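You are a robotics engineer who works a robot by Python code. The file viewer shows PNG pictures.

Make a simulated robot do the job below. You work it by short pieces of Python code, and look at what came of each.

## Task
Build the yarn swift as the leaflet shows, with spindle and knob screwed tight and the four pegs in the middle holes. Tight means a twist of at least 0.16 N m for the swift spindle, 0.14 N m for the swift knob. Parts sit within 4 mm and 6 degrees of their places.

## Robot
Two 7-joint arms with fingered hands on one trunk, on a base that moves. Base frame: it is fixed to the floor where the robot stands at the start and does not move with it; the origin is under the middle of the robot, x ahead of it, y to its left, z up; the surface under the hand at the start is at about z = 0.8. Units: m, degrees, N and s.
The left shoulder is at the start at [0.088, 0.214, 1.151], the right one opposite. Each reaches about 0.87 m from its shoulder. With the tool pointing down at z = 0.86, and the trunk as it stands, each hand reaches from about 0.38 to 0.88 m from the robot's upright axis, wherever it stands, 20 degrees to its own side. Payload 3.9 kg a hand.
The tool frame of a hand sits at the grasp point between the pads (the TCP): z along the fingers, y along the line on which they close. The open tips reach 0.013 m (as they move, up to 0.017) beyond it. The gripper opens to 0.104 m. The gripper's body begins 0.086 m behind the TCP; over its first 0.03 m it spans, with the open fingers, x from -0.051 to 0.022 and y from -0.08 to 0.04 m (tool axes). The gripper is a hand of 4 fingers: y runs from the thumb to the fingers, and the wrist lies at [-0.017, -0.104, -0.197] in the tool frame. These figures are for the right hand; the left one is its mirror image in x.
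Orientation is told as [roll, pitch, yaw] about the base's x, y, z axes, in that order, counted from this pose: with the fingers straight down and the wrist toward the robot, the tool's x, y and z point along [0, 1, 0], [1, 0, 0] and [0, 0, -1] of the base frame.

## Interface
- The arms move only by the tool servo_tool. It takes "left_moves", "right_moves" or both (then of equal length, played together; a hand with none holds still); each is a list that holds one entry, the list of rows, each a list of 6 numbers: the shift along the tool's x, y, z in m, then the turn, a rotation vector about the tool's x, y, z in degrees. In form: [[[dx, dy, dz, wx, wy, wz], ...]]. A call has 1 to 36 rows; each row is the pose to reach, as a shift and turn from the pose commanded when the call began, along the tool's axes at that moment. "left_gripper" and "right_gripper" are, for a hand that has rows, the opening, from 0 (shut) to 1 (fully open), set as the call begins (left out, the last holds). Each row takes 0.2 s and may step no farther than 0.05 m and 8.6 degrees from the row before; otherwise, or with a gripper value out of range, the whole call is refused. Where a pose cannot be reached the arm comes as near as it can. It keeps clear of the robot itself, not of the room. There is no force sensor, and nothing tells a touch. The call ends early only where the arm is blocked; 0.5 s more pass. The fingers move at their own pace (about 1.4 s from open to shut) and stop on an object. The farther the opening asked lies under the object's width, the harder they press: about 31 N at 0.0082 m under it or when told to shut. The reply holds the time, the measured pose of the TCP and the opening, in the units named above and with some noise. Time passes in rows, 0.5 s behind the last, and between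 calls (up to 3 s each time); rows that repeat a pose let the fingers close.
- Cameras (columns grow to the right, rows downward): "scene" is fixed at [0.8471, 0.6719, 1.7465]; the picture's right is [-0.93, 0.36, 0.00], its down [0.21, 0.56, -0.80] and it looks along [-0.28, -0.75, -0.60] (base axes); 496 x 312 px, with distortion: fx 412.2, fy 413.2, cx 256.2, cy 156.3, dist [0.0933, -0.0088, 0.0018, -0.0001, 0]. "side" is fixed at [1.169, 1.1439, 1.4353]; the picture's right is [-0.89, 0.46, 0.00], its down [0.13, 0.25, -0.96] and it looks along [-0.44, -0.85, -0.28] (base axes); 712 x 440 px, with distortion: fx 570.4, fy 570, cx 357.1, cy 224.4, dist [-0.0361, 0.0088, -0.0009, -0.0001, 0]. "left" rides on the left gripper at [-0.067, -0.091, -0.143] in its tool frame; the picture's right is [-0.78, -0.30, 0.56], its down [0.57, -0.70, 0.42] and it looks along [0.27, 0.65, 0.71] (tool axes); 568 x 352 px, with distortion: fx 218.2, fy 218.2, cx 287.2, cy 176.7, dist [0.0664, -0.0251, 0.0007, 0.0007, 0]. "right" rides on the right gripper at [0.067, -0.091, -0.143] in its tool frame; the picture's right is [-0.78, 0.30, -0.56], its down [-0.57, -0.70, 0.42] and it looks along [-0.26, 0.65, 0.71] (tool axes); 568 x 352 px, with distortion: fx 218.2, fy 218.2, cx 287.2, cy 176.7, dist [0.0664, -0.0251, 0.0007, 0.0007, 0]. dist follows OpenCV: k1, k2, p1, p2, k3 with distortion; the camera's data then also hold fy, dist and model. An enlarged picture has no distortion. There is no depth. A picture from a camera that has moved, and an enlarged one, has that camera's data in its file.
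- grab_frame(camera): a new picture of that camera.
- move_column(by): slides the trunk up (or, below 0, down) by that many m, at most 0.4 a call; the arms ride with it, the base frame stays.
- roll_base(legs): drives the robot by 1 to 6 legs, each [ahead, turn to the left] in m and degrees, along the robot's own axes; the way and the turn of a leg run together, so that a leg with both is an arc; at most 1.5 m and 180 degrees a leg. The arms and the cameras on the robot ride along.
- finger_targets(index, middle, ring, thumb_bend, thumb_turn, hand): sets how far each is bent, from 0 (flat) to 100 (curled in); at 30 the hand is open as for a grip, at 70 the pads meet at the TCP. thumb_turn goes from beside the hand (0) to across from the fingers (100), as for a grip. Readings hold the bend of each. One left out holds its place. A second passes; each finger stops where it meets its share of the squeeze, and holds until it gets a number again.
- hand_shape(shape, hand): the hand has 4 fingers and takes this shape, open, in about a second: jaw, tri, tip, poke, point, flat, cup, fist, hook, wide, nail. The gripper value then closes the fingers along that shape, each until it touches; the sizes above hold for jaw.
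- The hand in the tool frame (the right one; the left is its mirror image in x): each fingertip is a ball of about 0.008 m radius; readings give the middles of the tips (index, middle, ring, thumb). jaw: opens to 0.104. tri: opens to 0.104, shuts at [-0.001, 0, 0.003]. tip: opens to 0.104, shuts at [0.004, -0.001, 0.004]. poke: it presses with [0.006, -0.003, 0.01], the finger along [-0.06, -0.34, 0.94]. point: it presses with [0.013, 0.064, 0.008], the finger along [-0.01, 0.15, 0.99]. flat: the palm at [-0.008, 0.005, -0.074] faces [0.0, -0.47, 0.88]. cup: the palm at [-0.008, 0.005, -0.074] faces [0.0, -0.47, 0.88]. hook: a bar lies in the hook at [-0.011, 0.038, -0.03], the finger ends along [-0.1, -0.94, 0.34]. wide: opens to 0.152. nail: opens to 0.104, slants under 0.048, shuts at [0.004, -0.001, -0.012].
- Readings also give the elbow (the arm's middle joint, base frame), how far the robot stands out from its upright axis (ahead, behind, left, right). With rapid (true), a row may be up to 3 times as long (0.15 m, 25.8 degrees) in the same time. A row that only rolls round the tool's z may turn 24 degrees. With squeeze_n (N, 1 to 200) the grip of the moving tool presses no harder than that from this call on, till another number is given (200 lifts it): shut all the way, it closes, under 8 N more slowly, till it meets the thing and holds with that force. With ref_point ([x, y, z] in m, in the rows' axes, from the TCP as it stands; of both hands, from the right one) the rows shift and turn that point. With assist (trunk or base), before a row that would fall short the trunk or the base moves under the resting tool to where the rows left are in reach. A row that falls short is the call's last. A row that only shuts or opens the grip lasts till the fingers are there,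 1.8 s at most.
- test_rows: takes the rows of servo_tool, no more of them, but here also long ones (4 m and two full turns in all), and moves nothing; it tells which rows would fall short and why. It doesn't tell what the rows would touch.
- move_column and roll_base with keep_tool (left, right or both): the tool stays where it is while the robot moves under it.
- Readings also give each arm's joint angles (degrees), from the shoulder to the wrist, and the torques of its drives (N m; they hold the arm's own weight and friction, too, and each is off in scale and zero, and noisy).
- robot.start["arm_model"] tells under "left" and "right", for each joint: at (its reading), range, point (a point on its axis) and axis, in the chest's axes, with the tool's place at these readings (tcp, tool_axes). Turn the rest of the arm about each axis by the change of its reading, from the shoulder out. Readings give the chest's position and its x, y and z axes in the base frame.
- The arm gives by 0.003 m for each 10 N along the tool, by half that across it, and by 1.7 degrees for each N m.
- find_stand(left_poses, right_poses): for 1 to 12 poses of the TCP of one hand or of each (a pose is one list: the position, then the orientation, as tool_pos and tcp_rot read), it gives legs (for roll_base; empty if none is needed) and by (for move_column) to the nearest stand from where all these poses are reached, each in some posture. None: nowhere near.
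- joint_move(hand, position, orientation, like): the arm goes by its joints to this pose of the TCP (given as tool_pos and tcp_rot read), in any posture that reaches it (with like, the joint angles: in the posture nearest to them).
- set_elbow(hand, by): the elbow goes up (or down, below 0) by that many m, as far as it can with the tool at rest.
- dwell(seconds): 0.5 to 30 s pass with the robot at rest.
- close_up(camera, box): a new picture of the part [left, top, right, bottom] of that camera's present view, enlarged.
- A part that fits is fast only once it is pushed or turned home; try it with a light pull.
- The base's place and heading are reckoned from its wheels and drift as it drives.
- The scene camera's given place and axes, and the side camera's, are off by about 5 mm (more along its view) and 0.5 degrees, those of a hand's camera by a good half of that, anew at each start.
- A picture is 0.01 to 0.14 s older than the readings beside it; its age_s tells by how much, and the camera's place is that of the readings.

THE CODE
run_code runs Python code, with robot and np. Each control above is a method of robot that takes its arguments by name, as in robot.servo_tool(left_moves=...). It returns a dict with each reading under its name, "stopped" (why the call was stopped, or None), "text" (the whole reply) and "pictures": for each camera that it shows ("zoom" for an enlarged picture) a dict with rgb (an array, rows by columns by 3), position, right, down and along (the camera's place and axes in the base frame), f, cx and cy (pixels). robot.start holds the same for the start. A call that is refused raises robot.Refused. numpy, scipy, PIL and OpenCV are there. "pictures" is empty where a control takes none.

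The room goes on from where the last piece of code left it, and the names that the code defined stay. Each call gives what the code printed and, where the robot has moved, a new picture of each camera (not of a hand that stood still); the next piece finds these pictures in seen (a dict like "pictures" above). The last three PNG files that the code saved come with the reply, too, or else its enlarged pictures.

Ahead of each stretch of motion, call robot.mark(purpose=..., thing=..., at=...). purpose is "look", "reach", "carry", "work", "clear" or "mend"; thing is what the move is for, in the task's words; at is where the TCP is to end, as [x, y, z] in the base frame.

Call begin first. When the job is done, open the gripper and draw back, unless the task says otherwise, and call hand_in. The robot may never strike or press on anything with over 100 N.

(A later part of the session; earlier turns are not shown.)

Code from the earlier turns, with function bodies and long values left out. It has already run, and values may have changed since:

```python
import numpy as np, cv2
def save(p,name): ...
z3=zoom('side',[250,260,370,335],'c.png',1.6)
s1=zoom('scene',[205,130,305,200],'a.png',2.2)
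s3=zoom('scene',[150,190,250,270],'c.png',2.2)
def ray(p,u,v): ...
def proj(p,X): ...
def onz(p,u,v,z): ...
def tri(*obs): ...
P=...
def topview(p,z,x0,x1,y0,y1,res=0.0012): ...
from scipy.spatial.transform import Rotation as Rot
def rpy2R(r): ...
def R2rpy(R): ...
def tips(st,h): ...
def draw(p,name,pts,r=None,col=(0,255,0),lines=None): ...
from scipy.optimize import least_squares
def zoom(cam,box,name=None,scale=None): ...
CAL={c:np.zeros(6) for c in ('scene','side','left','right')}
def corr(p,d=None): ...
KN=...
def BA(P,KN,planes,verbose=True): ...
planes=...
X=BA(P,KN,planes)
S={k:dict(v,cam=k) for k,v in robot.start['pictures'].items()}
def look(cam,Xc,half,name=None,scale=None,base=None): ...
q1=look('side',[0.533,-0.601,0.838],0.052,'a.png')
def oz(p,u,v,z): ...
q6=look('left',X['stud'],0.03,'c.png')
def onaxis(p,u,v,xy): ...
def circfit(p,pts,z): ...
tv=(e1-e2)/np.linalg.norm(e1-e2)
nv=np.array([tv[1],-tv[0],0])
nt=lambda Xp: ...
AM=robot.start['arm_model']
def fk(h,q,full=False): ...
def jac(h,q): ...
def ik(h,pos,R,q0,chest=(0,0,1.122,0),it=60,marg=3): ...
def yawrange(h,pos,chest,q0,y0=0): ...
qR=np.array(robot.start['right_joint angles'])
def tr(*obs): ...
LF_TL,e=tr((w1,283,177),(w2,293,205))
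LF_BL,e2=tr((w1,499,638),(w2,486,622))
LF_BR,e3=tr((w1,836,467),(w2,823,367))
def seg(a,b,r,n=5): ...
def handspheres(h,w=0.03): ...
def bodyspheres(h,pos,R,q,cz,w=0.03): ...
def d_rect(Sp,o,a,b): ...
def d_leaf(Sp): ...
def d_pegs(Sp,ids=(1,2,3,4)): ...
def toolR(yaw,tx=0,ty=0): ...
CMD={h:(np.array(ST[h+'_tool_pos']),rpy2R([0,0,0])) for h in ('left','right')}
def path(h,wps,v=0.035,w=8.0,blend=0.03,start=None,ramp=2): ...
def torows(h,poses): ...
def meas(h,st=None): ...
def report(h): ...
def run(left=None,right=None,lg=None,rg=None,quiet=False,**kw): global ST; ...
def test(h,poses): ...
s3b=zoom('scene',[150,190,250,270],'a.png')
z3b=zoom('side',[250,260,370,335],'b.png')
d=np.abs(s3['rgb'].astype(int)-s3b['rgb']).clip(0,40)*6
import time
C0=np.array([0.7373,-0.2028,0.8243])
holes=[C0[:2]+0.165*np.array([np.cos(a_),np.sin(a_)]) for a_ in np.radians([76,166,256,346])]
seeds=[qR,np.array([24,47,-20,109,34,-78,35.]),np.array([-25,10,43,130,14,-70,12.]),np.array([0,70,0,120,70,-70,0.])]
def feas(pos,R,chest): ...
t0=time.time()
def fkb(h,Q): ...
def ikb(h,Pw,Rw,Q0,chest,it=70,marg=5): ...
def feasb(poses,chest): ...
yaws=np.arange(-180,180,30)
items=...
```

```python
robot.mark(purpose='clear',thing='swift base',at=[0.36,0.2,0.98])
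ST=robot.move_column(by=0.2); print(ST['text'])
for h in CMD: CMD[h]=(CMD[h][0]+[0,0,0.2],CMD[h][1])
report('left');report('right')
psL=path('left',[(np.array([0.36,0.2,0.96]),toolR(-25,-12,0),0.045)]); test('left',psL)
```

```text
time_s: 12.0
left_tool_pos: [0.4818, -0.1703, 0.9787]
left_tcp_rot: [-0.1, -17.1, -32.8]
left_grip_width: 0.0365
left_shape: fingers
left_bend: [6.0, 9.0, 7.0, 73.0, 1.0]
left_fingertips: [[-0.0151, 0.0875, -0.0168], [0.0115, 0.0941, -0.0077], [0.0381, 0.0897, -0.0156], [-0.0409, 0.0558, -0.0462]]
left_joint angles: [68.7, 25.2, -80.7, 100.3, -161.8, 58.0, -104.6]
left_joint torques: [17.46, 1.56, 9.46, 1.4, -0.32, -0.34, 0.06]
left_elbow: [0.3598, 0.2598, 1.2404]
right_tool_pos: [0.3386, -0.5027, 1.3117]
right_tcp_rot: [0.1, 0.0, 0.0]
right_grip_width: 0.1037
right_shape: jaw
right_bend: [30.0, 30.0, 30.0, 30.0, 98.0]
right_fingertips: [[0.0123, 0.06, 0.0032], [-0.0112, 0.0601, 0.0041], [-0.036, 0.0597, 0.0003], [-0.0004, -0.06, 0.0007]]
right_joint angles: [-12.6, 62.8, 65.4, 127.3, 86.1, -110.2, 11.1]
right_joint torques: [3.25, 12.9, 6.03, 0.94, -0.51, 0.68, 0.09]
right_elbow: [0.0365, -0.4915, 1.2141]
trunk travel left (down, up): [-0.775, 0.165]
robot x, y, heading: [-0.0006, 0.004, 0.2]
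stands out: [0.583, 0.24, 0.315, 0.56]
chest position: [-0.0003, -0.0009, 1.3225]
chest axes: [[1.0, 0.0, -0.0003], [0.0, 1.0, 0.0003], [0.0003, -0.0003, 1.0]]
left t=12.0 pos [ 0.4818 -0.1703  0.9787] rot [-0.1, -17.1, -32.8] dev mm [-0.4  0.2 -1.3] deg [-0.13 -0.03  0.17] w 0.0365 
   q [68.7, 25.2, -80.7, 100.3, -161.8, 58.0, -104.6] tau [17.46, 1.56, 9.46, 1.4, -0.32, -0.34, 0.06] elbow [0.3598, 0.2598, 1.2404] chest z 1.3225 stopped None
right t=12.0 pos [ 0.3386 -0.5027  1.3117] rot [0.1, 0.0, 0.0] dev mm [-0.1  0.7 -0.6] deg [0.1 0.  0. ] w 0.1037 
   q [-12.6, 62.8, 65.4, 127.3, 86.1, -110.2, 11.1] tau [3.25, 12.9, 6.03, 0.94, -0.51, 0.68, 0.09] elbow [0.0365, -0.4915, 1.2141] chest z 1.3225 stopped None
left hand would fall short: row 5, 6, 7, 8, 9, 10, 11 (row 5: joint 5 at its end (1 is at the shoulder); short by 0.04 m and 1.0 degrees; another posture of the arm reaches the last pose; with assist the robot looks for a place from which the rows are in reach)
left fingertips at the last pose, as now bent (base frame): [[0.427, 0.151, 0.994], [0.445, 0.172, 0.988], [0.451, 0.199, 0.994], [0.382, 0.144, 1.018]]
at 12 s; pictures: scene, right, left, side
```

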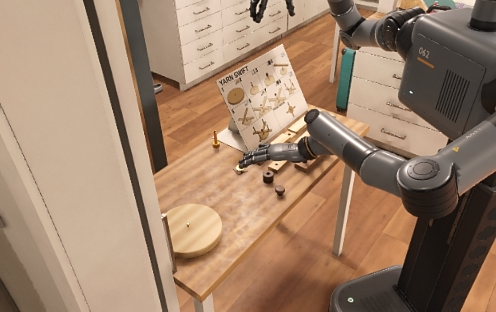

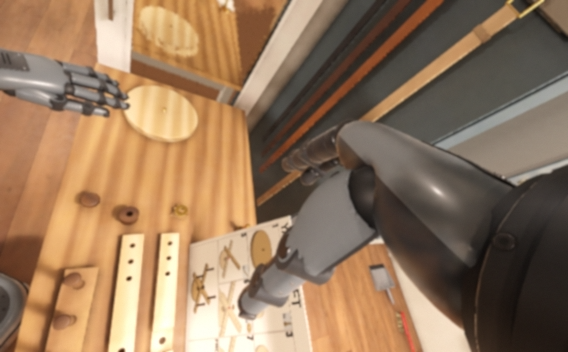

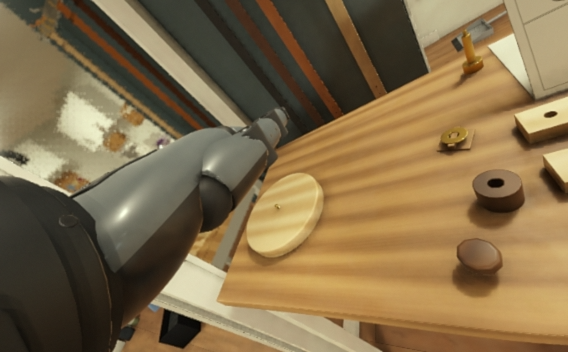

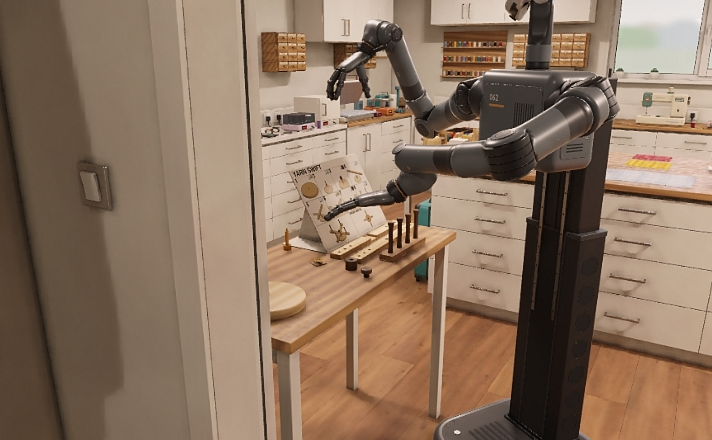

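```python
for p_,R_ in [([0.36,0.2,0.90],toolR(-25,5,0)),([0.36,0.2,0.88],toolR(-30,12,0)),([0.34,0.18,0.90],toolR(-30,5,-15))]:
    test('left',path('left',[(np.array(p_),R_,0.045)]))
l2=zoom('left',[410,15,568,165],'a.png'); l3=zoom('left',[420,150,568,290],'b.png'); l4=zoom('left',[230,165,340,262],'c.png')
```

```text
every row is in reach
left fingertips at the last pose, as now bent (base frame): [[0.433, 0.148, 0.908], [0.449, 0.17, 0.9], [0.457, 0.197, 0.908], [0.396, 0.138, 0.942]]
every row is in reach
left fingertips at the last pose, as now bent (base frame): [[0.428, 0.142, 0.878], [0.445, 0.163, 0.868], [0.456, 0.188, 0.877], [0.394, 0.133, 0.914]]
every row is in reach
left fingertips at the last pose, as now bent (base frame): [[0.41, 0.125, 0.912], [0.426, 0.143, 0.897], [0.436, 0.17, 0.898], [0.377, 0.126, 0.951]]
at 12 s; pictures: scene, side, a.png, b.png, c.png
```

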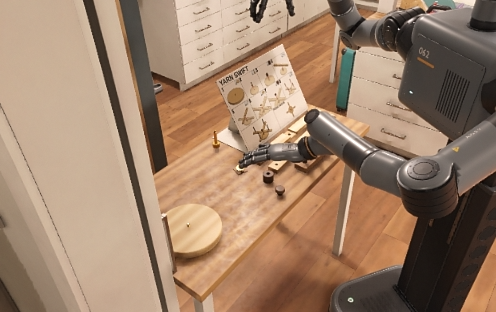

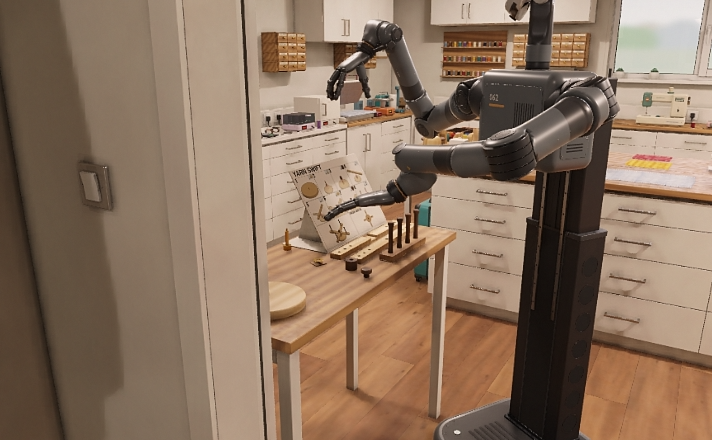

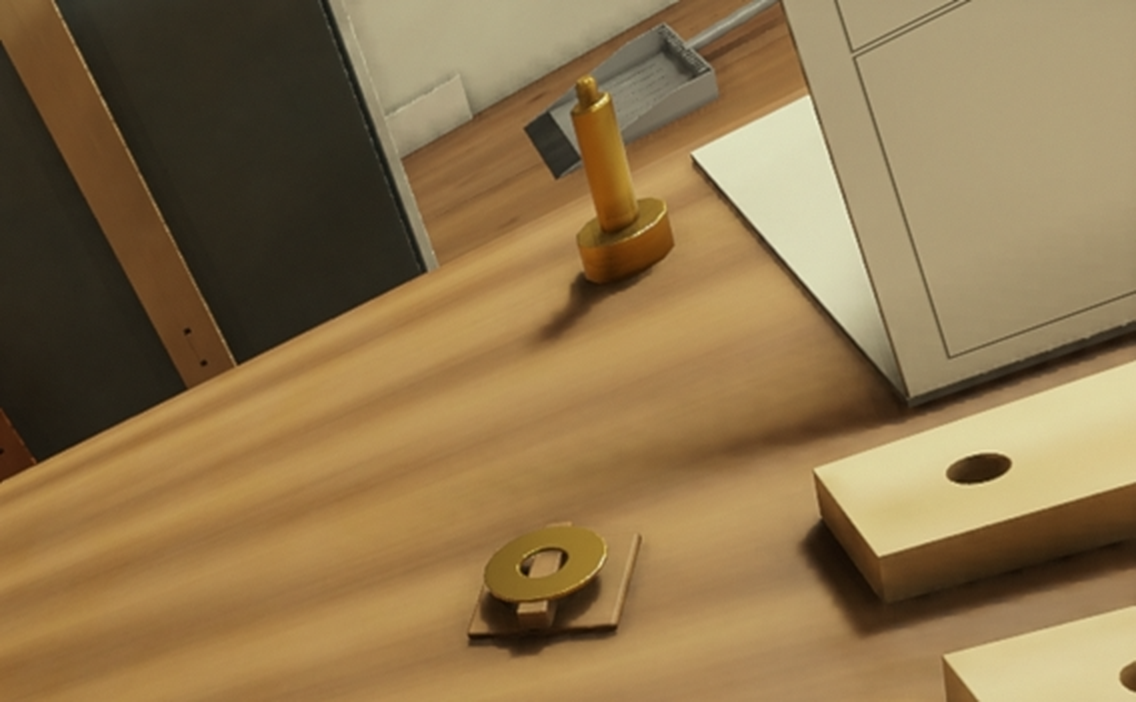

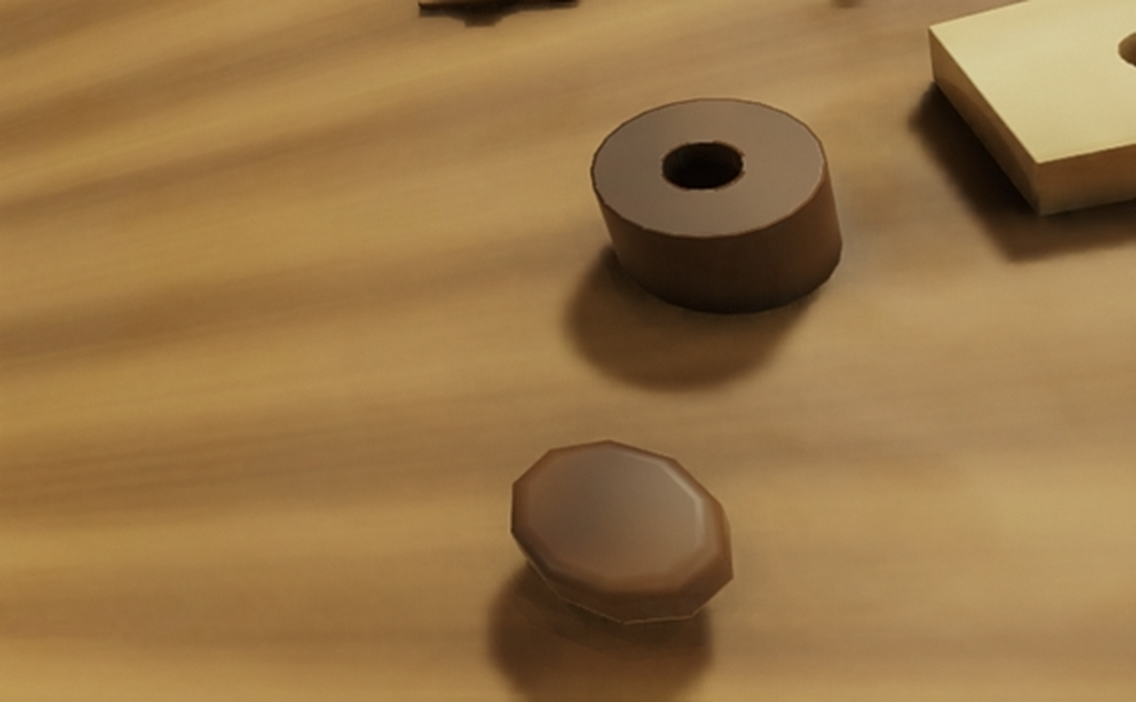

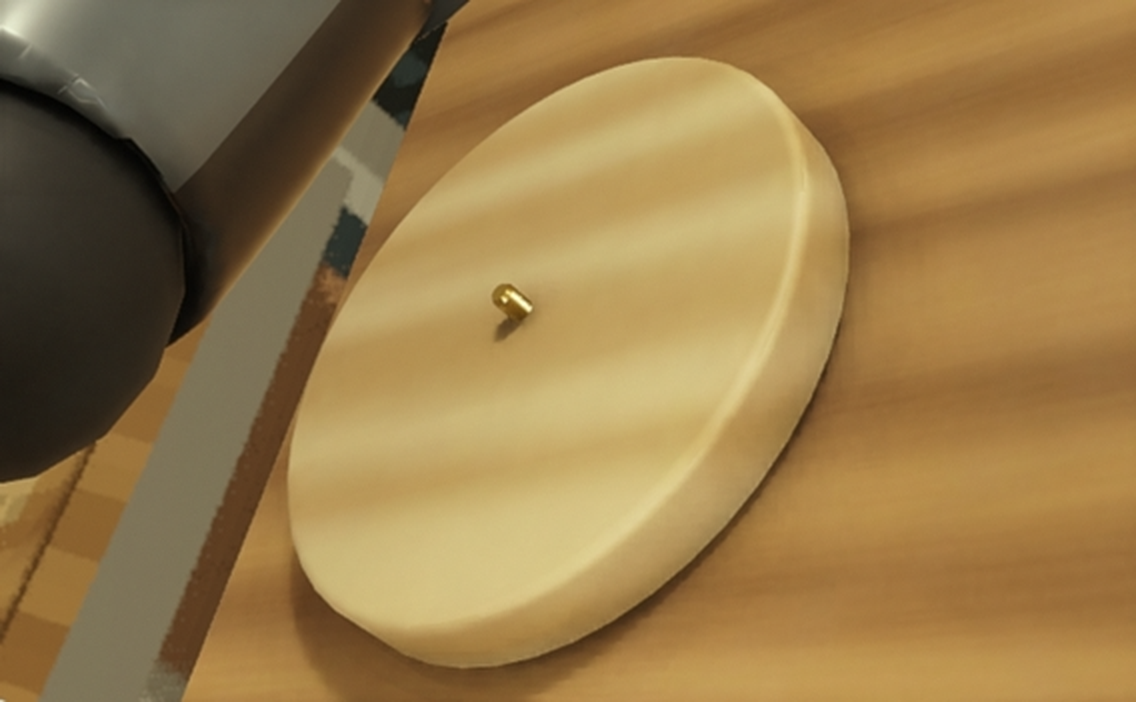

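```python
P['washer'].append((l2,544,562)); P['L1'].append((l2,979,468)); P['Lcor1'].append((l2,813,470)); P['Lcor2'].append((l2,877,557)); P['Ucor1']+= [(l2,944,657),(l3,929,29)]
P['Ucor2'].append((l3,1036,163)); P['spacer'].append((l3,703,165)); P['knob'].append((l3,611,510)); P['stud'].append((l4,502,293))
P['sptop']=[(q1,559,108),(l2,585,79)]
P['spcollar']=[(q1,573,490),(s1,163,130),(l2,622,222)]
P['stud'][1]=(q6,562,346,5)
r3=zoom('right',[40,180,230,352],'a.png'); r4=zoom('right',[110,70,220,150],'b.png')
X=BA(P,KN,planes)
```

```text
rms 0.4638810212931849
scene [ -0.6563   4.4044 -15.2869] [-0.3809 -0.1166  0.5436]
side [ 2.9416 -3.3095 -2.029 ] [-0.1123 -0.216  -0.0714]
left [-2.1814  0.1408 -2.9479] [-0.0032 -0.0008  0.0817]
right [0.3613 0.2021 1.6997] [0.0005 0.1519 0.2549]
L1 [ 0.409  -0.4514  0.8166] [[0.0, -0.2], [0.2, -0.4], [-0.0, 0.5], [-0.3, 0.3]]
L2 [ 0.3793 -0.47    0.8167] [[0.1, 0.2], [0.2, 0.8], [0.5, 0.3]]
L3 [ 0.3495 -0.4885  0.8166] [[0.8, 0.2], [-0.1, -0.2], [0.5, -0.4]]
U1 [ 0.3696 -0.3867  0.8167] [[0.0, 0.1], [0.0, 0.2], [0.1, 0.1]]
U2 [ 0.3404 -0.406   0.8167] [[1.0, 0.2], [-0.1, 0.5], [0.8, -0.0]]
U3 [ 0.3111 -0.4253  0.8167] [[0.6, 0.2], [0.5, 0.3], [0.8, -0.2]]
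spacer [ 0.4223 -0.3371  0.8289] [[0.3, -0.4], [-0.1, 0.1], [0.2, 0.5], [-0.3, 0.2]]
washer [ 0.4961 -0.4247  0.8118] [[0.0, -0.0], [0.3, -0.1], [0.7, -0.3], [0.1, 0.4]]
knob [ 0.4129 -0.2559  0.8256] [[-1.0, 1.5], [-0.4, -2.0], [-1.1, -0.2], [0.1, 0.2]]
Lc [ 0.2392 -0.5565  0.8084] [[-2.9, -0.2], [0.1, -0.0], [-1.2, 0.6]]
peg1 [ 0.2696 -0.3577  0.9237] [[0.2, 0.1], [-0.5, 0.4], [-0.0, 0.2]]
peg2 [ 0.2179 -0.3878  0.9237] [[1.2, 0.1], [1.1, 0.7], [0.8, -0.2]]
peg3 [ 0.166  -0.4186  0.9237] [[0.4, -0.3], [-0.5, 0.1]]
peg4 [ 0.1146 -0.4484  0.9237] [[0.3, -0.0], [-0.3, -0.0]]
L4 [ 0.1291 -0.6265  0.8167] [[0.4, 0.5], [-0.5, -0.4]]
L6 [ 0.0688 -0.6642  0.8166] [[-0.2, 0.2], [0.2, -0.1]]
U4 [ 0.0936 -0.5691  0.8166] [[0.1, 0.3], [-0.2, -0.2]]
U6 [ 0.035  -0.608   0.8166] [[-0.5, -0.5], [0.6, 0.4]]
Uc [ 0.2027 -0.4979  0.8166] [[-0.5, -0.0], [0.6, 0.1]]
stud [ 0.7395 -0.202   0.8344] [[-2.0, 0.3], [-0.8, 3.3], [2.0, -1.2], [1.0, -2.4]]
spcollar [ 0.5339 -0.6016  0.8141] [[0.5, 0.6], [-0.9, -3.2], [-0.5, 0.9]]
tcornerFL [ 1.0227 -0.3847  0.7908] [[-0.0, 0.1], [0.1, -0.0]]
Lcor1 [ 0.4405 -0.4547  0.8165] [[-0.4, -0.7], [-0.7, -0.2], [-1.4, -0.6], [0.4, -0.3]]
Lcor2 [ 0.4196 -0.421   0.8166] [[-0.6, -0.2], [-0.4, 0.1], [-0.0, -1.0], [0.8, 0.3]]
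Ucor2 [ 0.3794 -0.3561  0.8166] [[-0.1, -0.7], [0.3, 0.1], [0.6, 0.3], [-0.1, 0.6]]
Ucor1 [ 0.401  -0.3892  0.8165] [[-0.1, 0.3], [-2.1, 0.3], [-0.6, -0.1], [0.2, -1.3]]
rackc [ 0.3078 -0.3641  0.821 ] [[-0.8, 0.8], [0.7, -1.1], [-0.3, -0.2]]
sptop [ 0.534  -0.6015  0.8742] [[0.1, 0.3], [-0.3, -0.6]]
side [ 0.628  -2.1655]
side [ 0.3935 -6.2236]
scene [1.2521 0.2105]
side [ 0.282  -0.3085]
scene [1.924  2.2093]
right [1.3125 3.7771]
right [-2.4362 -0.7832]
at 12 s; pictures: a.png, b.png
```

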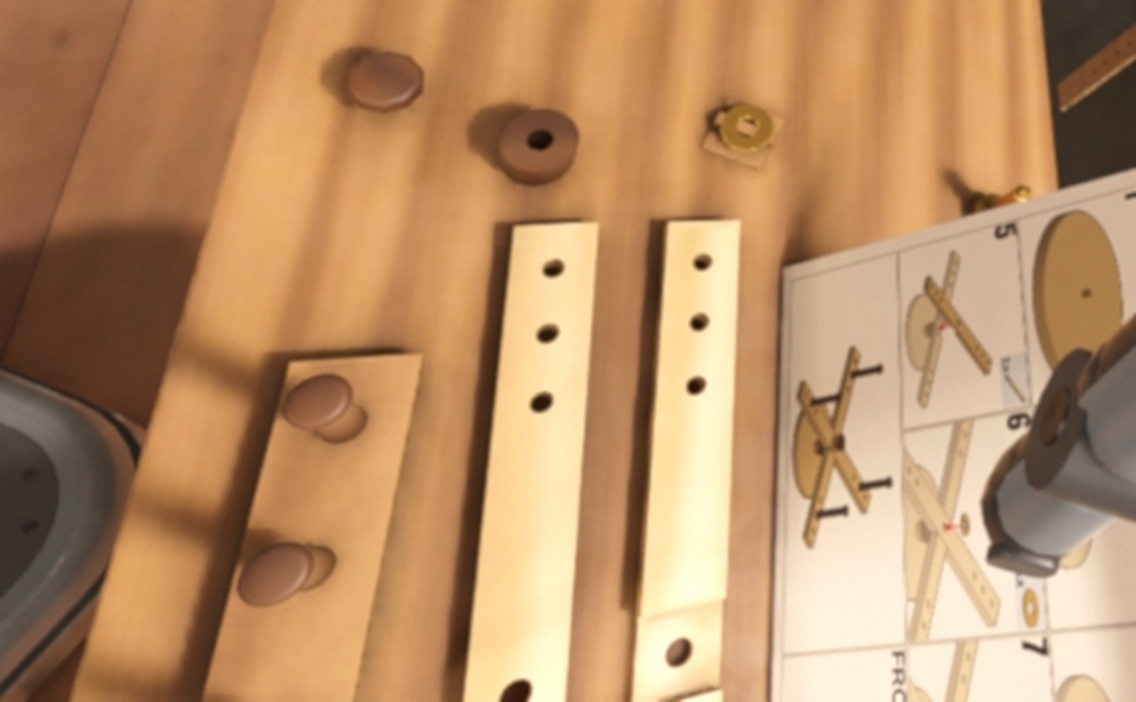

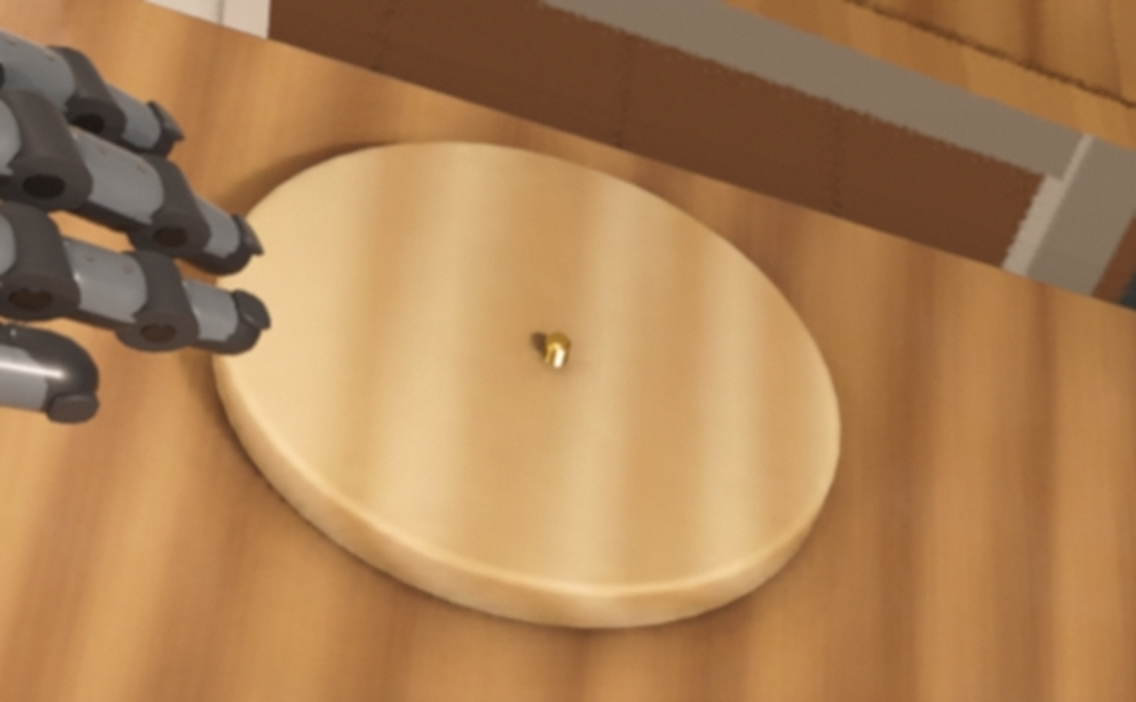

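```python
for k,uv in {'L1':(702,262),'L2':(699,322),'L3':(696,385),'U1':(553,268),'U2':(547,333),'U3':(541,402),'Lc':(678,652),'spacer':(540,139),'washer':(747,125),'knob':(387,78),'peg1':(317,400),'peg2':(275,574),'rackc':(422,354),'Lcor1':(740,220),'Ucor2':(513,226)}.items(): P[k].append((r3,)+uv)
P['stud'].append((r4,557,340))
X=BA(P,KN,planes,verbose=False)
for c_ in CAL: print(c_,CAL[c_][:3]*1000,np.degrees(CAL[c_][3:]))
for k in X: print(k,X[k],max(np.abs(proj(corr(o[0]),X[k])[0]-o[1:3]).max() for o in P[k]).round(1))
robot.mark(purpose='clear',thing='swift base',at=[0.36,0.2,0.90])
run(left=path('left',[(np.array([0.42,0.05,0.95]),toolR(-28,-3,0),0.045),(np.array([0.36,0.2,0.90]),toolR(-25,5,0),0.045)]))
print(ST['stands out'])
```

```text
scene [ -1.5712   4.1985 -17.0759] [-0.4104 -0.0457  0.5249]
side [ 2.042  -4.0138 -5.6172] [-0.1624 -0.1605 -0.1388]
left [-1.1704  0.6731 -3.1881] [-0.023   0.0988  0.1162]
right [ 2.3629 -1.4828  2.027 ] [-0.4417 -0.132   0.151 ]
L1 [ 0.4076 -0.4522  0.8149] 0.4
L2 [ 0.3778 -0.4709  0.815 ] 0.7
L3 [ 0.348  -0.4894  0.8149] 0.7
U1 [ 0.3682 -0.3872  0.815 ] 0.4
U2 [ 0.3389 -0.4065  0.8151] 1.0
U3 [ 0.3094 -0.426   0.815 ] 0.9
spacer [ 0.4211 -0.3376  0.8273] 1.2
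washer [ 0.495  -0.4254  0.8101] 2.1
knob [ 0.4118 -0.2562  0.8241] 3.1
Lc [ 0.2368 -0.5582  0.8062] 2.5
peg1 [ 0.2686 -0.3577  0.9227] 1.3
peg2 [ 0.2166 -0.388   0.9227] 0.8
peg3 [ 0.1644 -0.4189  0.9227] 0.5
peg4 [ 0.1128 -0.4487  0.9227] 0.3
L4 [ 0.1269 -0.6275  0.815 ] 0.5
L6 [ 0.0664 -0.6653  0.815 ] 0.2
U4 [ 0.0912 -0.5701  0.815 ] 0.3
U6 [ 0.0325 -0.609   0.8149] 0.6
Uc [ 0.2006 -0.4988  0.815 ] 0.6
stud [ 0.7386 -0.2031  0.832 ] 4.0
spcollar [ 0.5327 -0.6031  0.812 ] 3.1
tcornerFL [ 1.0239 -0.3868  0.7842] 1.5
Lcor1 [ 0.4393 -0.4557  0.8147] 1.4
Lcor2 [ 0.4182 -0.4217  0.8149] 1.3
Ucor2 [ 0.3781 -0.3565  0.815 ] 0.9
Ucor1 [ 0.3997 -0.3898  0.8148] 1.9
rackc [ 0.3062 -0.3645  0.8195] 1.1
sptop [ 0.5329 -0.603   0.8722] 0.6
left t=14.6 pos [0.3565 0.2021 0.8988] rot [0.2, 4.9, -25.0] dev mm [-3.5  2.1 -1.2] deg [ 0.14 -0.17 -0.02] w 0.0365 
   q [58.6, 86.6, -97.4, 130.7, -152.8, 34.7, -113.9] tau [11.42, 5.14, 5.39, 0.75, 0.16, -0.36, 0.04] elbow [0.1962, 0.4872, 1.3392] chest z 1.3225 stopped None
[0.466, 0.24, 0.566, 0.56]
at 15 s; pictures: scene, left, side
```

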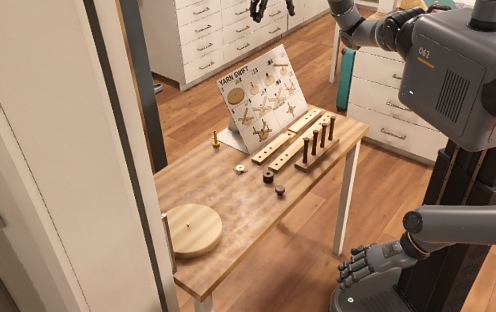

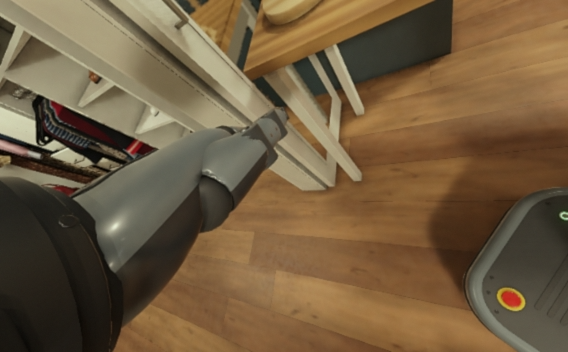

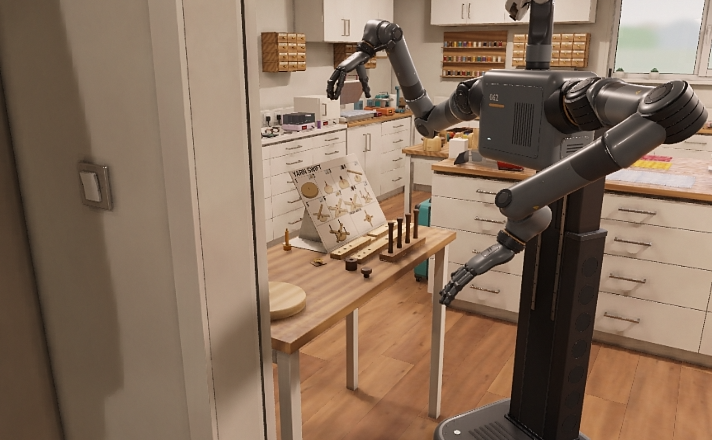

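```python
robot.mark(purpose='reach',thing='swift spindle',at=[0.396,-0.453,1.31])
ST=robot.roll_base(legs=[[0,50],[0.12,0],[0.213,-72]]); print(ST['text'])
```

```text
time_s: 21.6
left_tool_pos: [0.683, 0.1966, 0.8992]
left_tcp_rot: [-0.1, 4.9, -46.5]
left_grip_width: 0.0365
left_shape: fingers
left_bend: [6.0, 9.0, 7.0, 73.0, 1.0]
left_fingertips: [[-0.0151, 0.0875, -0.0168], [0.0115, 0.0941, -0.0077], [0.0381, 0.0897, -0.0156], [-0.0409, 0.0558, -0.0462]]
left_joint angles: [58.7, 86.4, -97.5, 130.4, -152.2, 34.5, -114.1]
left_joint torques: [10.7, 5.78, 5.6, 0.91, 0.13, -0.47, 0.05]
left_elbow: [0.6382, 0.5238, 1.3412]
right_tool_pos: [0.4054, -0.453, 1.313]
right_tcp_rot: [0.0, 0.0, -21.4]
right_grip_width: 0.1035
right_shape: jaw
right_bend: [30.0, 30.0, 30.0, 30.0, 98.0]
right_fingertips: [[0.0123, 0.06, 0.0032], [-0.0112, 0.0601, 0.0041], [-0.036, 0.0597, 0.0003], [-0.0004, -0.06, 0.0007]]
right_joint angles: [-12.5, 62.9, 65.5, 127.2, 86.1, -110.3, 11.1]
right_joint torques: [3.1, 12.3, 5.13, 1.5, -0.7, 0.79, 0.04]
right_elbow: [0.1289, -0.331, 1.2193]
trunk travel left (down, up): [-0.775, 0.165]
robot x, y, heading: [0.2756, 0.1396, -21.7]
stands out: [0.466, 0.238, 0.566, 0.56]
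chest position: [0.2771, 0.1385, 1.3215]
chest axes: [[0.9301, -0.3673, -0.0004], [0.3673, 0.9301, 0.0003], [0.0003, -0.0004, 1.0]]
at 22 s; pictures: scene, right, left, side
```

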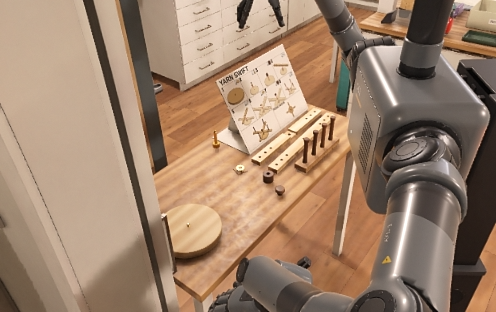

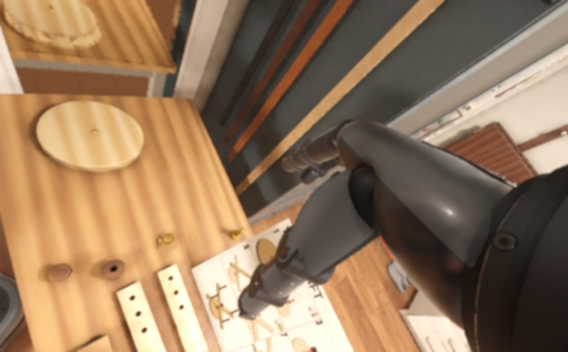

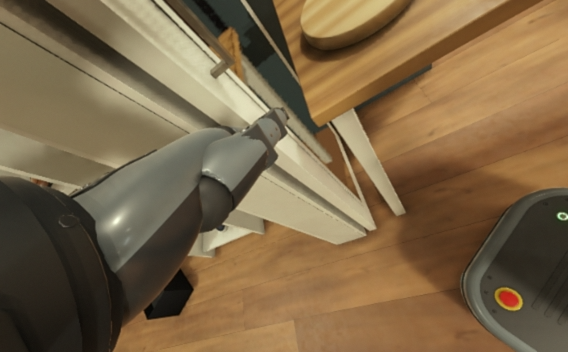

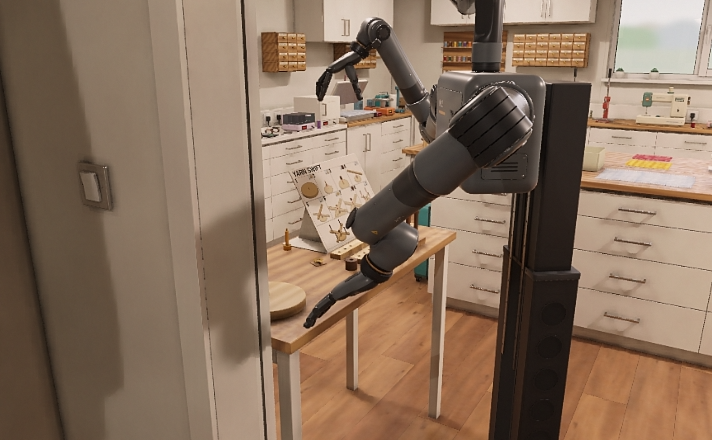

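```python
for h in CMD: CMD[h]=meas(h)
S['right']=dict(ST['pictures']['right'],cam='right'); S['left']=dict(ST['pictures']['left'],cam='left')
r5=zoom('right',[35,215,255,352],'a.png'); r6=zoom('right',[55,105,140,160],'b.png')
fd=zoom('side',[300,55,380,110],None); fe=zoom('scene',[220,0,300,45],None)
T2=tips(ST,'right'); draw(corr(fd),'c.png',T2,0.008)
```

```text
Traceback (most recent call last):
  File "code32", line 2, in <module>
    S['right']=dict(ST['pictures']['right'],cam='right'); S['left']=dict(ST['pictures']['left'],cam='left')
                    ~~~~~~~~~~~~~~^^^^^^^^^
KeyError: 'right'
at 22 s; pictures: none, as the robot has not moved
```

```python
S['right']=dict(seen['right'],cam='right'); S['left']=dict(seen['left'],cam='left')
r5=zoom('right',[35,215,255,352],'a.png'); r6=zoom('right',[55,105,140,160],'b.png')
fd=zoom('side',[300,55,380,110],None); fe=zoom('scene',[220,0,300,45],None)
T2=tips(ST,'right'); draw(corr(fd),'c.png',T2,0.008)
```

```text
at 22 s; pictures: a.png, b.png, c.png
```

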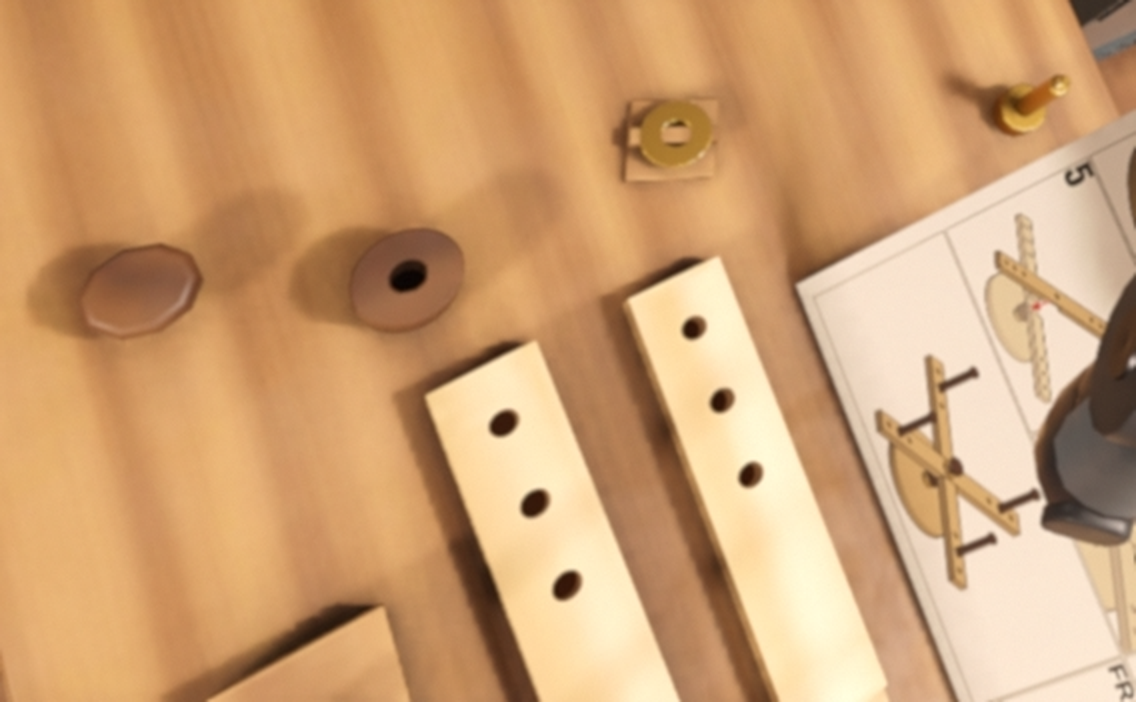

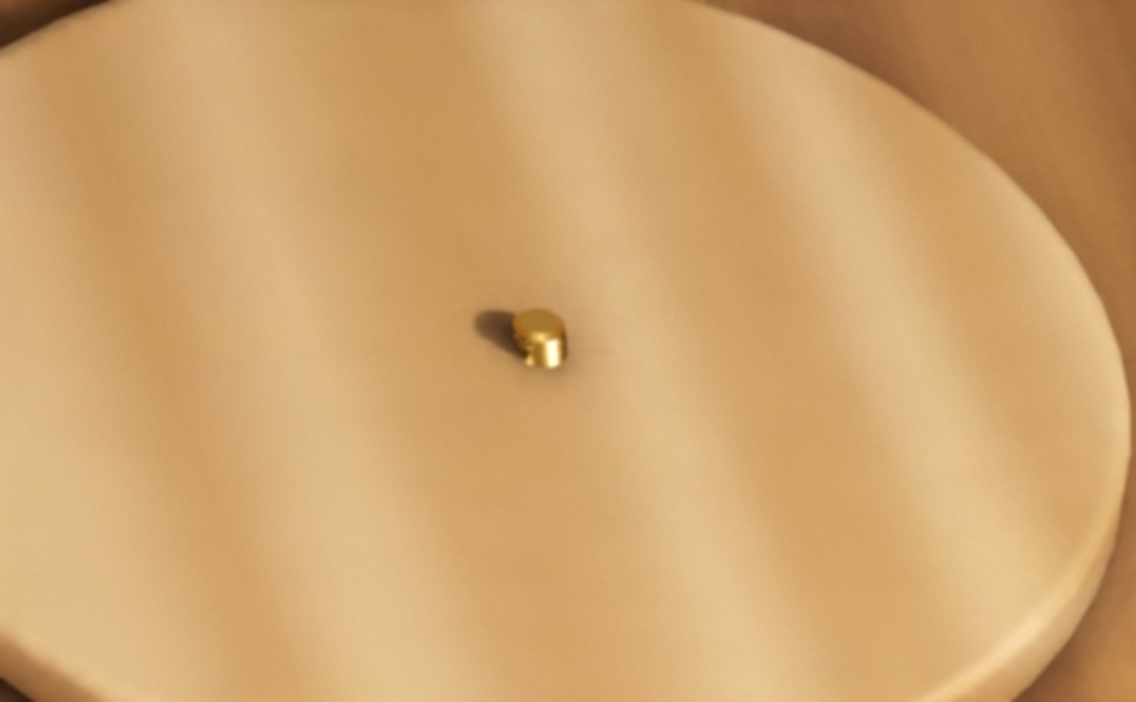

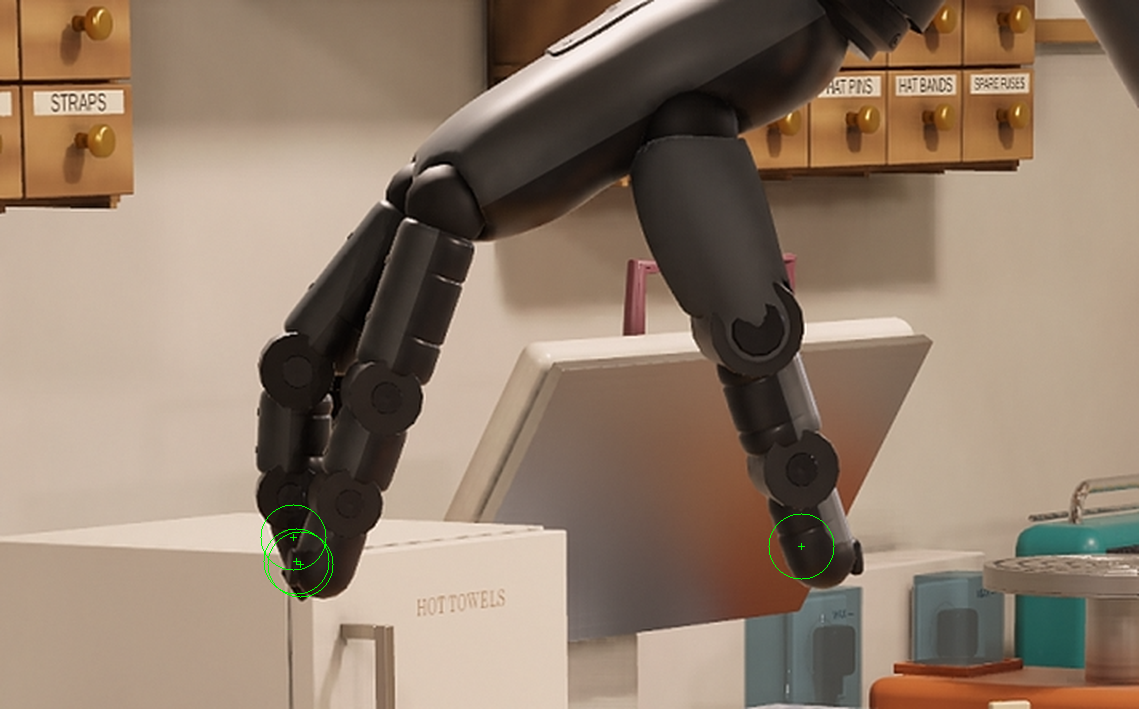

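```python
for o in [o for v in P.values() for o in v]: o[0].setdefault('ep',0)
for o in KN: o[0].setdefault('ep',0)
for k,uv in {'L1':(694,327),'L2':(722,400),'L3':(750,474),'U1':(504,423),'U2':(535,503),'U3':(567,585),'spacer':(408,275),'washer':(676,132),'knob':(141,289),'rackc':(385,606),'Lcor1':(720,257),'Ucor2':(426,397),'Ucor1':(537,341),'sptop':(1061,83)}.items(): P[k].append((r5,)+uv)
P['stud'].append((r6,540,323,3))
KN=[k+(0,) for k in KN]+[(fd,819,555,T2[3],5,1)]
DR=np.zeros(3); NU={}
def skey(p): return (p['cam'],)+tuple(np.round(p['position'],4))
def drift(D):
    c_,s_=np.cos(D[2]),np.sin(D[2]); return np.array([[c_,-s_,0],[s_,c_,0],[0,0,1]]),np.array([D[0],D[1],0])
def corr(p,d=None,D=None,nu=None):
    if p.get('corrected'): return p
    d=CAL[p['cam']] if d is None else d; D=DR if D is None else D
    d=d+(NU.get(skey(p),0) if nu is None else nu)
    M=np.stack([p['right'],p['down'],p['along']],1)
    U,_,Vt=np.linalg.svd(M); M=U@Vt
    pos=np.array(p['position'])+M@d[:3]; M2=M@Rot.from_rotvec(d[3:]).as_matrix()
    if p['cam'] in('scene','side') or p.get('ep',1)==0:
        Rd,td=drift(D); pos=Rd@pos+td; M2=Rd@M2
    q=dict(p); q['position']=pos; q['right'],q['down'],q['along']=M2.T; q['corrected']=True
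    return q
ZP={'L1':0.8182,'U6':0.8182}
def BA(verbose=True):
    global DR
    cams=list(CAL); names=list(P)
    X0=np.array([tr(*P[k])[0] for k in names])
    pics={}
    for j,k in enumerate(names):
        for o in P[k]:
            sg=o[3] if len(o)>3 else (3 if k in('knob','peg1','peg2','spcollar','stud','Uc') else 1.2)
            pics.setdefault(id(o[0]),[o[0],[],[],[]]); e=pics[id(o[0])]; e[1].append(j); e[2].append(o[1:3]); e[3].append(sg)
    sk=sorted({skey(e[0]) for e in pics.values() if e[0]['cam'] in('left','right')}); n0=27+6*len(sk)
    def res(x):
        D={c:x[6*i:6*i+6] for i,c in enumerate(cams)}; dr=x[24:27]; nu={k:x[27+6*i:33+6*i] for i,k in enumerate(sk)}; Xs=x[n0:].reshape(-1,3); out=[]
        cp=lambda p:corr(p,D[p['cam']],dr,nu.get(skey(p),0))
        for p,j,uv,sg in pics.values(): out.append(((proj(cp(p),Xs[j])-uv)/np.array(sg)[:,None]).ravel())
        Rd,td=drift(dr)
        for p,u,v,Xk,sg,ep in KN: out.append((proj(cp(p),Xk if ep else Rd@Xk+td)[0]-[u,v])/sg)
        for pl_ in planes:
            zz=Xs[[names.index(k) for k in pl_],2]; out.append((zz-zz.mean())/0.0003)
        for k,z_ in ZP.items(): out.append([(Xs[names.index(k),2]-z_)/0.0007])
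        for c in cams: out.append(D[c]/((1 if c in('scene','side') else .55)*np.array([.004,.004,.008,.007,.007,.007])))
        out.append(dr/[0.02,0.02,0.03])
        for k in sk: out.append(nu[k]/np.array([.0005]*3+[.0012]*3))
        return np.concatenate(out)
    x0=np.r_[np.concatenate([CAL[c] for c in cams]),DR,np.concatenate([NU.get(k,np.zeros(6)) for k in sk]),X0.ravel()]
    s=least_squares(res,x0,x_scale=0.001,loss='soft_l1',f_scale=2,max_nfev=25)
    for i,c in enumerate(cams): CAL[c]=s.x[6*i:6*i+6]
    DR=s.x[24:27]
    for i,k in enumerate(sk): NU[k]=s.x[27+6*i:33+6*i]
    X=dict(zip(names,s.x[n0:].reshape(-1,3)))
    print('rms',np.sqrt((s.fun**2).mean()).round(3),'drift',DR[:2]*1000,np.degrees(DR[2]).round(3))
    for c in cams: print(c,CAL[c][:3]*1000,np.degrees(CAL[c][3:]))
    if verbose:
        for k in sk: print(k[0],np.array(k[1:]),NU[k][:3]*1000,np.degrees(NU[k][3:]))
        for k in names: print(k,X[k],max(np.abs(proj(corr(o[0]),X[k])[0]-o[1:3]).max() for o in P[k]).round(1))
    return X
X=BA()
```

```text
rms 0.562 drift [ 0.5923 -4.3046] 0.24
scene [ -1.5119   5.4325 -13.7961] [-0.301  -0.0578  0.4696]
side [ 1.7694 -3.0239  2.0854] [-0.0651 -0.1632 -0.1279]
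left [-2.8331 -0.3955 -3.6636] [-0.1497  0.0609  0.0231]
right [ 0.865  -0.7598 -0.0645] [-0.0503  0.1046  0.1129]
left [ 0.3371 -0.1566  1.089 ] [-0.0848 -0.2901 -0.0273] [ 0.0302  0.011  -0.0191]
left [ 0.5167 -0.1835  1.3595] [-0.0386  0.2673 -0.0164] [-0.0456 -0.0051  0.0215]
right [ 0.2476 -0.4365  1.4557] [-0.3273  0.3186  0.0711] [-0.0533 -0.0652 -0.0299]
right [ 0.2477 -0.4369  1.2569] [ 0.0032 -0.0612  0.2784] [0.0096 0.031  0.038 ]
right [ 0.3456 -0.3586  1.4548] [ 0.3757 -0.293  -0.3614] [0.0365 0.0402 0.0033]
L1 [ 0.4109 -0.4536  0.8182] 0.6
L2 [ 0.3812 -0.4723  0.8183] 0.9
L3 [ 0.3516 -0.491   0.8181] 0.9
U1 [ 0.3712 -0.3892  0.8182] 0.2
U2 [ 0.3421 -0.4086  0.8182] 1.1
U3 [ 0.3129 -0.4281  0.8182] 0.8
spacer [ 0.4237 -0.3394  0.8304] 1.3
washer [ 0.4979 -0.4263  0.8135] 2.0
knob [ 0.4139 -0.2585  0.8269] 2.2
Lc [ 0.2414 -0.5599  0.8098] 3.2
peg1 [ 0.2712 -0.3606  0.9251] 1.1
peg2 [ 0.2196 -0.391   0.9251] 2.2
peg3 [ 0.168  -0.4224  0.9251] 0.5
peg4 [ 0.1167 -0.4525  0.9251] 0.4
L4 [ 0.1315 -0.6305  0.8182] 0.5
L6 [ 0.0713 -0.6686  0.8181] 0.4
U4 [ 0.0958 -0.5734  0.8181] 0.3
U6 [ 0.0373 -0.6127  0.8181] 0.7
Uc [ 0.2047 -0.5016  0.8181] 0.6
stud [ 0.7392 -0.2027  0.8351] 2.4
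spcollar [ 0.5362 -0.6024  0.8157] 2.7
tcornerFL [ 1.0227 -0.3836  0.7919] 0.5
Lcor1 [ 0.4424 -0.4571  0.8179] 1.4
Lcor2 [ 0.4213 -0.4232  0.8181] 1.1
Ucor2 [ 0.3809 -0.3587  0.8181] 1.7
Ucor1 [ 0.4027 -0.3918  0.8179] 1.6
rackc [ 0.3093 -0.3673  0.8224] 1.5
sptop [ 0.5363 -0.6019  0.8756] 4.6
at 22 s; pictures: none, as the robot has not moved
```

```python
Rd,td=drift(DR); LF_TL,LF_BL,LF_BR=[Rd@v_+td for v_ in (LF_TL,LF_BL,LF_BR)]
def chest():
    a_=np.array(ST['chest axes']); return tuple(ST['chest position'])+(float(np.degrees(np.arctan2(a_[0,1],a_[0,0]))),)
def bodyspheres(h,pos,R,q,ch,w=0.03):
    H=handspheres(h,w); W=np.c_[H[:,:3]@R.T+pos,H[:,3]]
    pts=fk(h,q,True)[2]@Rot.from_euler('z',ch[3],degrees=True).as_matrix().T+ch[:3]
    return np.r_[W,seg(pts[5],pts[3],0.058,8),seg(pts[3],pts[1],0.06,6)]
def d_ward(Sp):
    n_=Sp[:,:3]@nv; t_=Sp[:,:3]@tv
    wall=np.hypot(np.clip(0.74-t_,0,9),np.clip(0.33-n_,0,9))-Sp[:,3]
    hand=np.hypot(np.clip(0.70-t_,0,9),np.clip(abs(n_-0.39)-0.04,0,9))-Sp[:,3]
    back=np.hypot(np.clip(0.89-n_,0,9),np.clip(0.15-t_,0,9))-Sp[:,3]
    return min(wall.min(),hand.min(),back.min())
def check(h,poses,w=0.03,pegs=(1,2,3,4)):
    q=np.array(ST[h+'_joint angles']); out=[]
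    for p,R in poses:
        q,e=ik(h,p,R,q,chest(),30); B=bodyspheres(h,p,R,q,chest(),w)
        out.append([d_leaf(B),d_pegs(B,pegs),d_ward(B),e])
    out=np.array(out); print('rows',len(poses),'min clearance leaflet/pegs/wardrobe',out[:,:3].min(0).round(3),'at rows',out[:,:3].argmin(0),'ik err',out[:,3].max().round(4),'q end',q.round())
SP=np.array([0.5363,-0.6021,0.846])
RG=toolR(-90,0,-8)
gp=np.array([-0.002,0.0012,0.003])
pg=SP-RG@gp
pre=pg+np.array([0,0,0.052])+0.004*tv
robot.mark(purpose='reach',thing='swift spindle',at=pg.tolist())
ST=robot.hand_shape(shape='tri',hand='right'); print(ST['right_fingertips'],ST['right_bend'],ST['right_grip_width'])
ps=path('right',[(pg+[0,0,0.27]+0.06*tv-0.03*nv,toolR(-80,0,-6),0.04),(pg+[0,0,0.13]+0.025*tv,RG,0.035),(pre,RG,0.025)])
check('right',ps,0.04); test('right',ps)
```

```text
[[0.0123, 0.06, 0.0032], [-0.0112, 0.0601, 0.0041], [-0.0298, -0.0068, -0.0515], [-0.0004, -0.06, 0.0007]] [30.0, 30.0, 93.0, 30.0, 98.0] 0.1036
rows 17 min clearance leaflet/pegs/wardrobe [0.006 0.206 0.04 ] at rows [13 16 14] ik err 0.0001 q end [ 18.  69. -43.  81.  32. -71.  93.]
every row is in reach
right fingertips at the last pose, as now bent (base frame): [[0.553, -0.658, 0.896], [0.53, -0.659, 0.898], [0.519, -0.592, 0.955], [0.542, -0.539, 0.9]]
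at 22 s; pictures: scene, side
```

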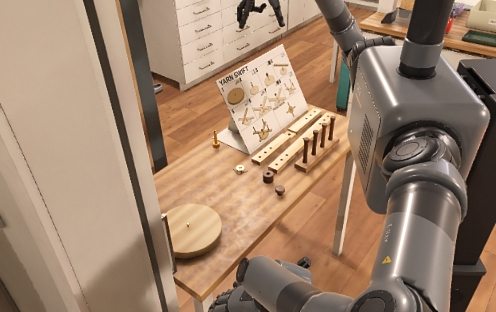

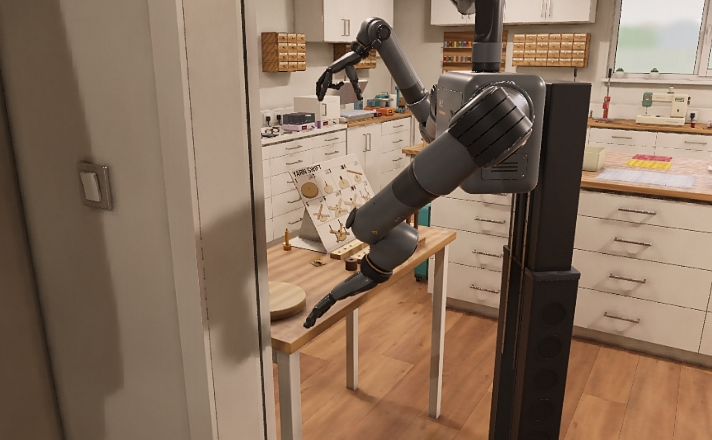

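```python
pre=pg+np.array([0.012,0.003,0.02])
ps=path('right',[(pg+[0,0,0.29]+0.08*tv-0.03*nv,toolR(-80,0,-6),0.04),(pg+[0,0,0.11]+0.05*tv,RG,0.035),(pre,RG,0.022)])
check('right',ps,0.04); check('right',[(pg,RG)],0.04)
run(right=ps,rg=0.36); print(ST['right_fingertips'])
g1=look('right',[0.5363,-0.6021,0.84],0.05,'a.png',base=dict(ST['pictures']['right'],cam='right')) if 'right' in ST['pictures'] else None
g2=look('side',[0.5363,-0.6021,0.88],0.09,'b.png'); g3=look('scene',[0.5363,-0.6021,0.88],0.09,'c.png')
```

```text
rows 20 min clearance leaflet/pegs/wardrobe [0.025 0.19  0.036] at rows [19 19 19] ik err 0.0001 q end [ 21.  64. -47.  75.  30. -68.  94.]
rows 1 min clearance leaflet/pegs/wardrobe [0.019 0.117 0.04 ] at rows [0 0 0] ik err 0.0001 q end [ 13.  30.   3.  65.  -8. -70.  64.]
right t=27.0 pos [ 0.5498 -0.5971  0.8699] rot [-8.1, 0.0, -90.1] dev mm [-0.9  0.8  1.2] deg [ 0.   0.1 -0.1] w 0.0373 
   q [17.7, 60.0, -38.5, 73.9, 25.4, -69.7, 90.5] tau [11.43, 12.49, 7.44, 2.52, -1.4, 0.05, 0.08] elbow [0.2652, -0.3468, 1.1791] chest z 1.3216 stopped None
[[0.0085, 0.0255, 0.0047], [-0.0108, 0.0271, 0.0033], [-0.03, -0.0071, -0.0542], [-0.0002, -0.028, 0.0029]]
at 27 s; pictures: scene, right, side, b.png, c.png
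```

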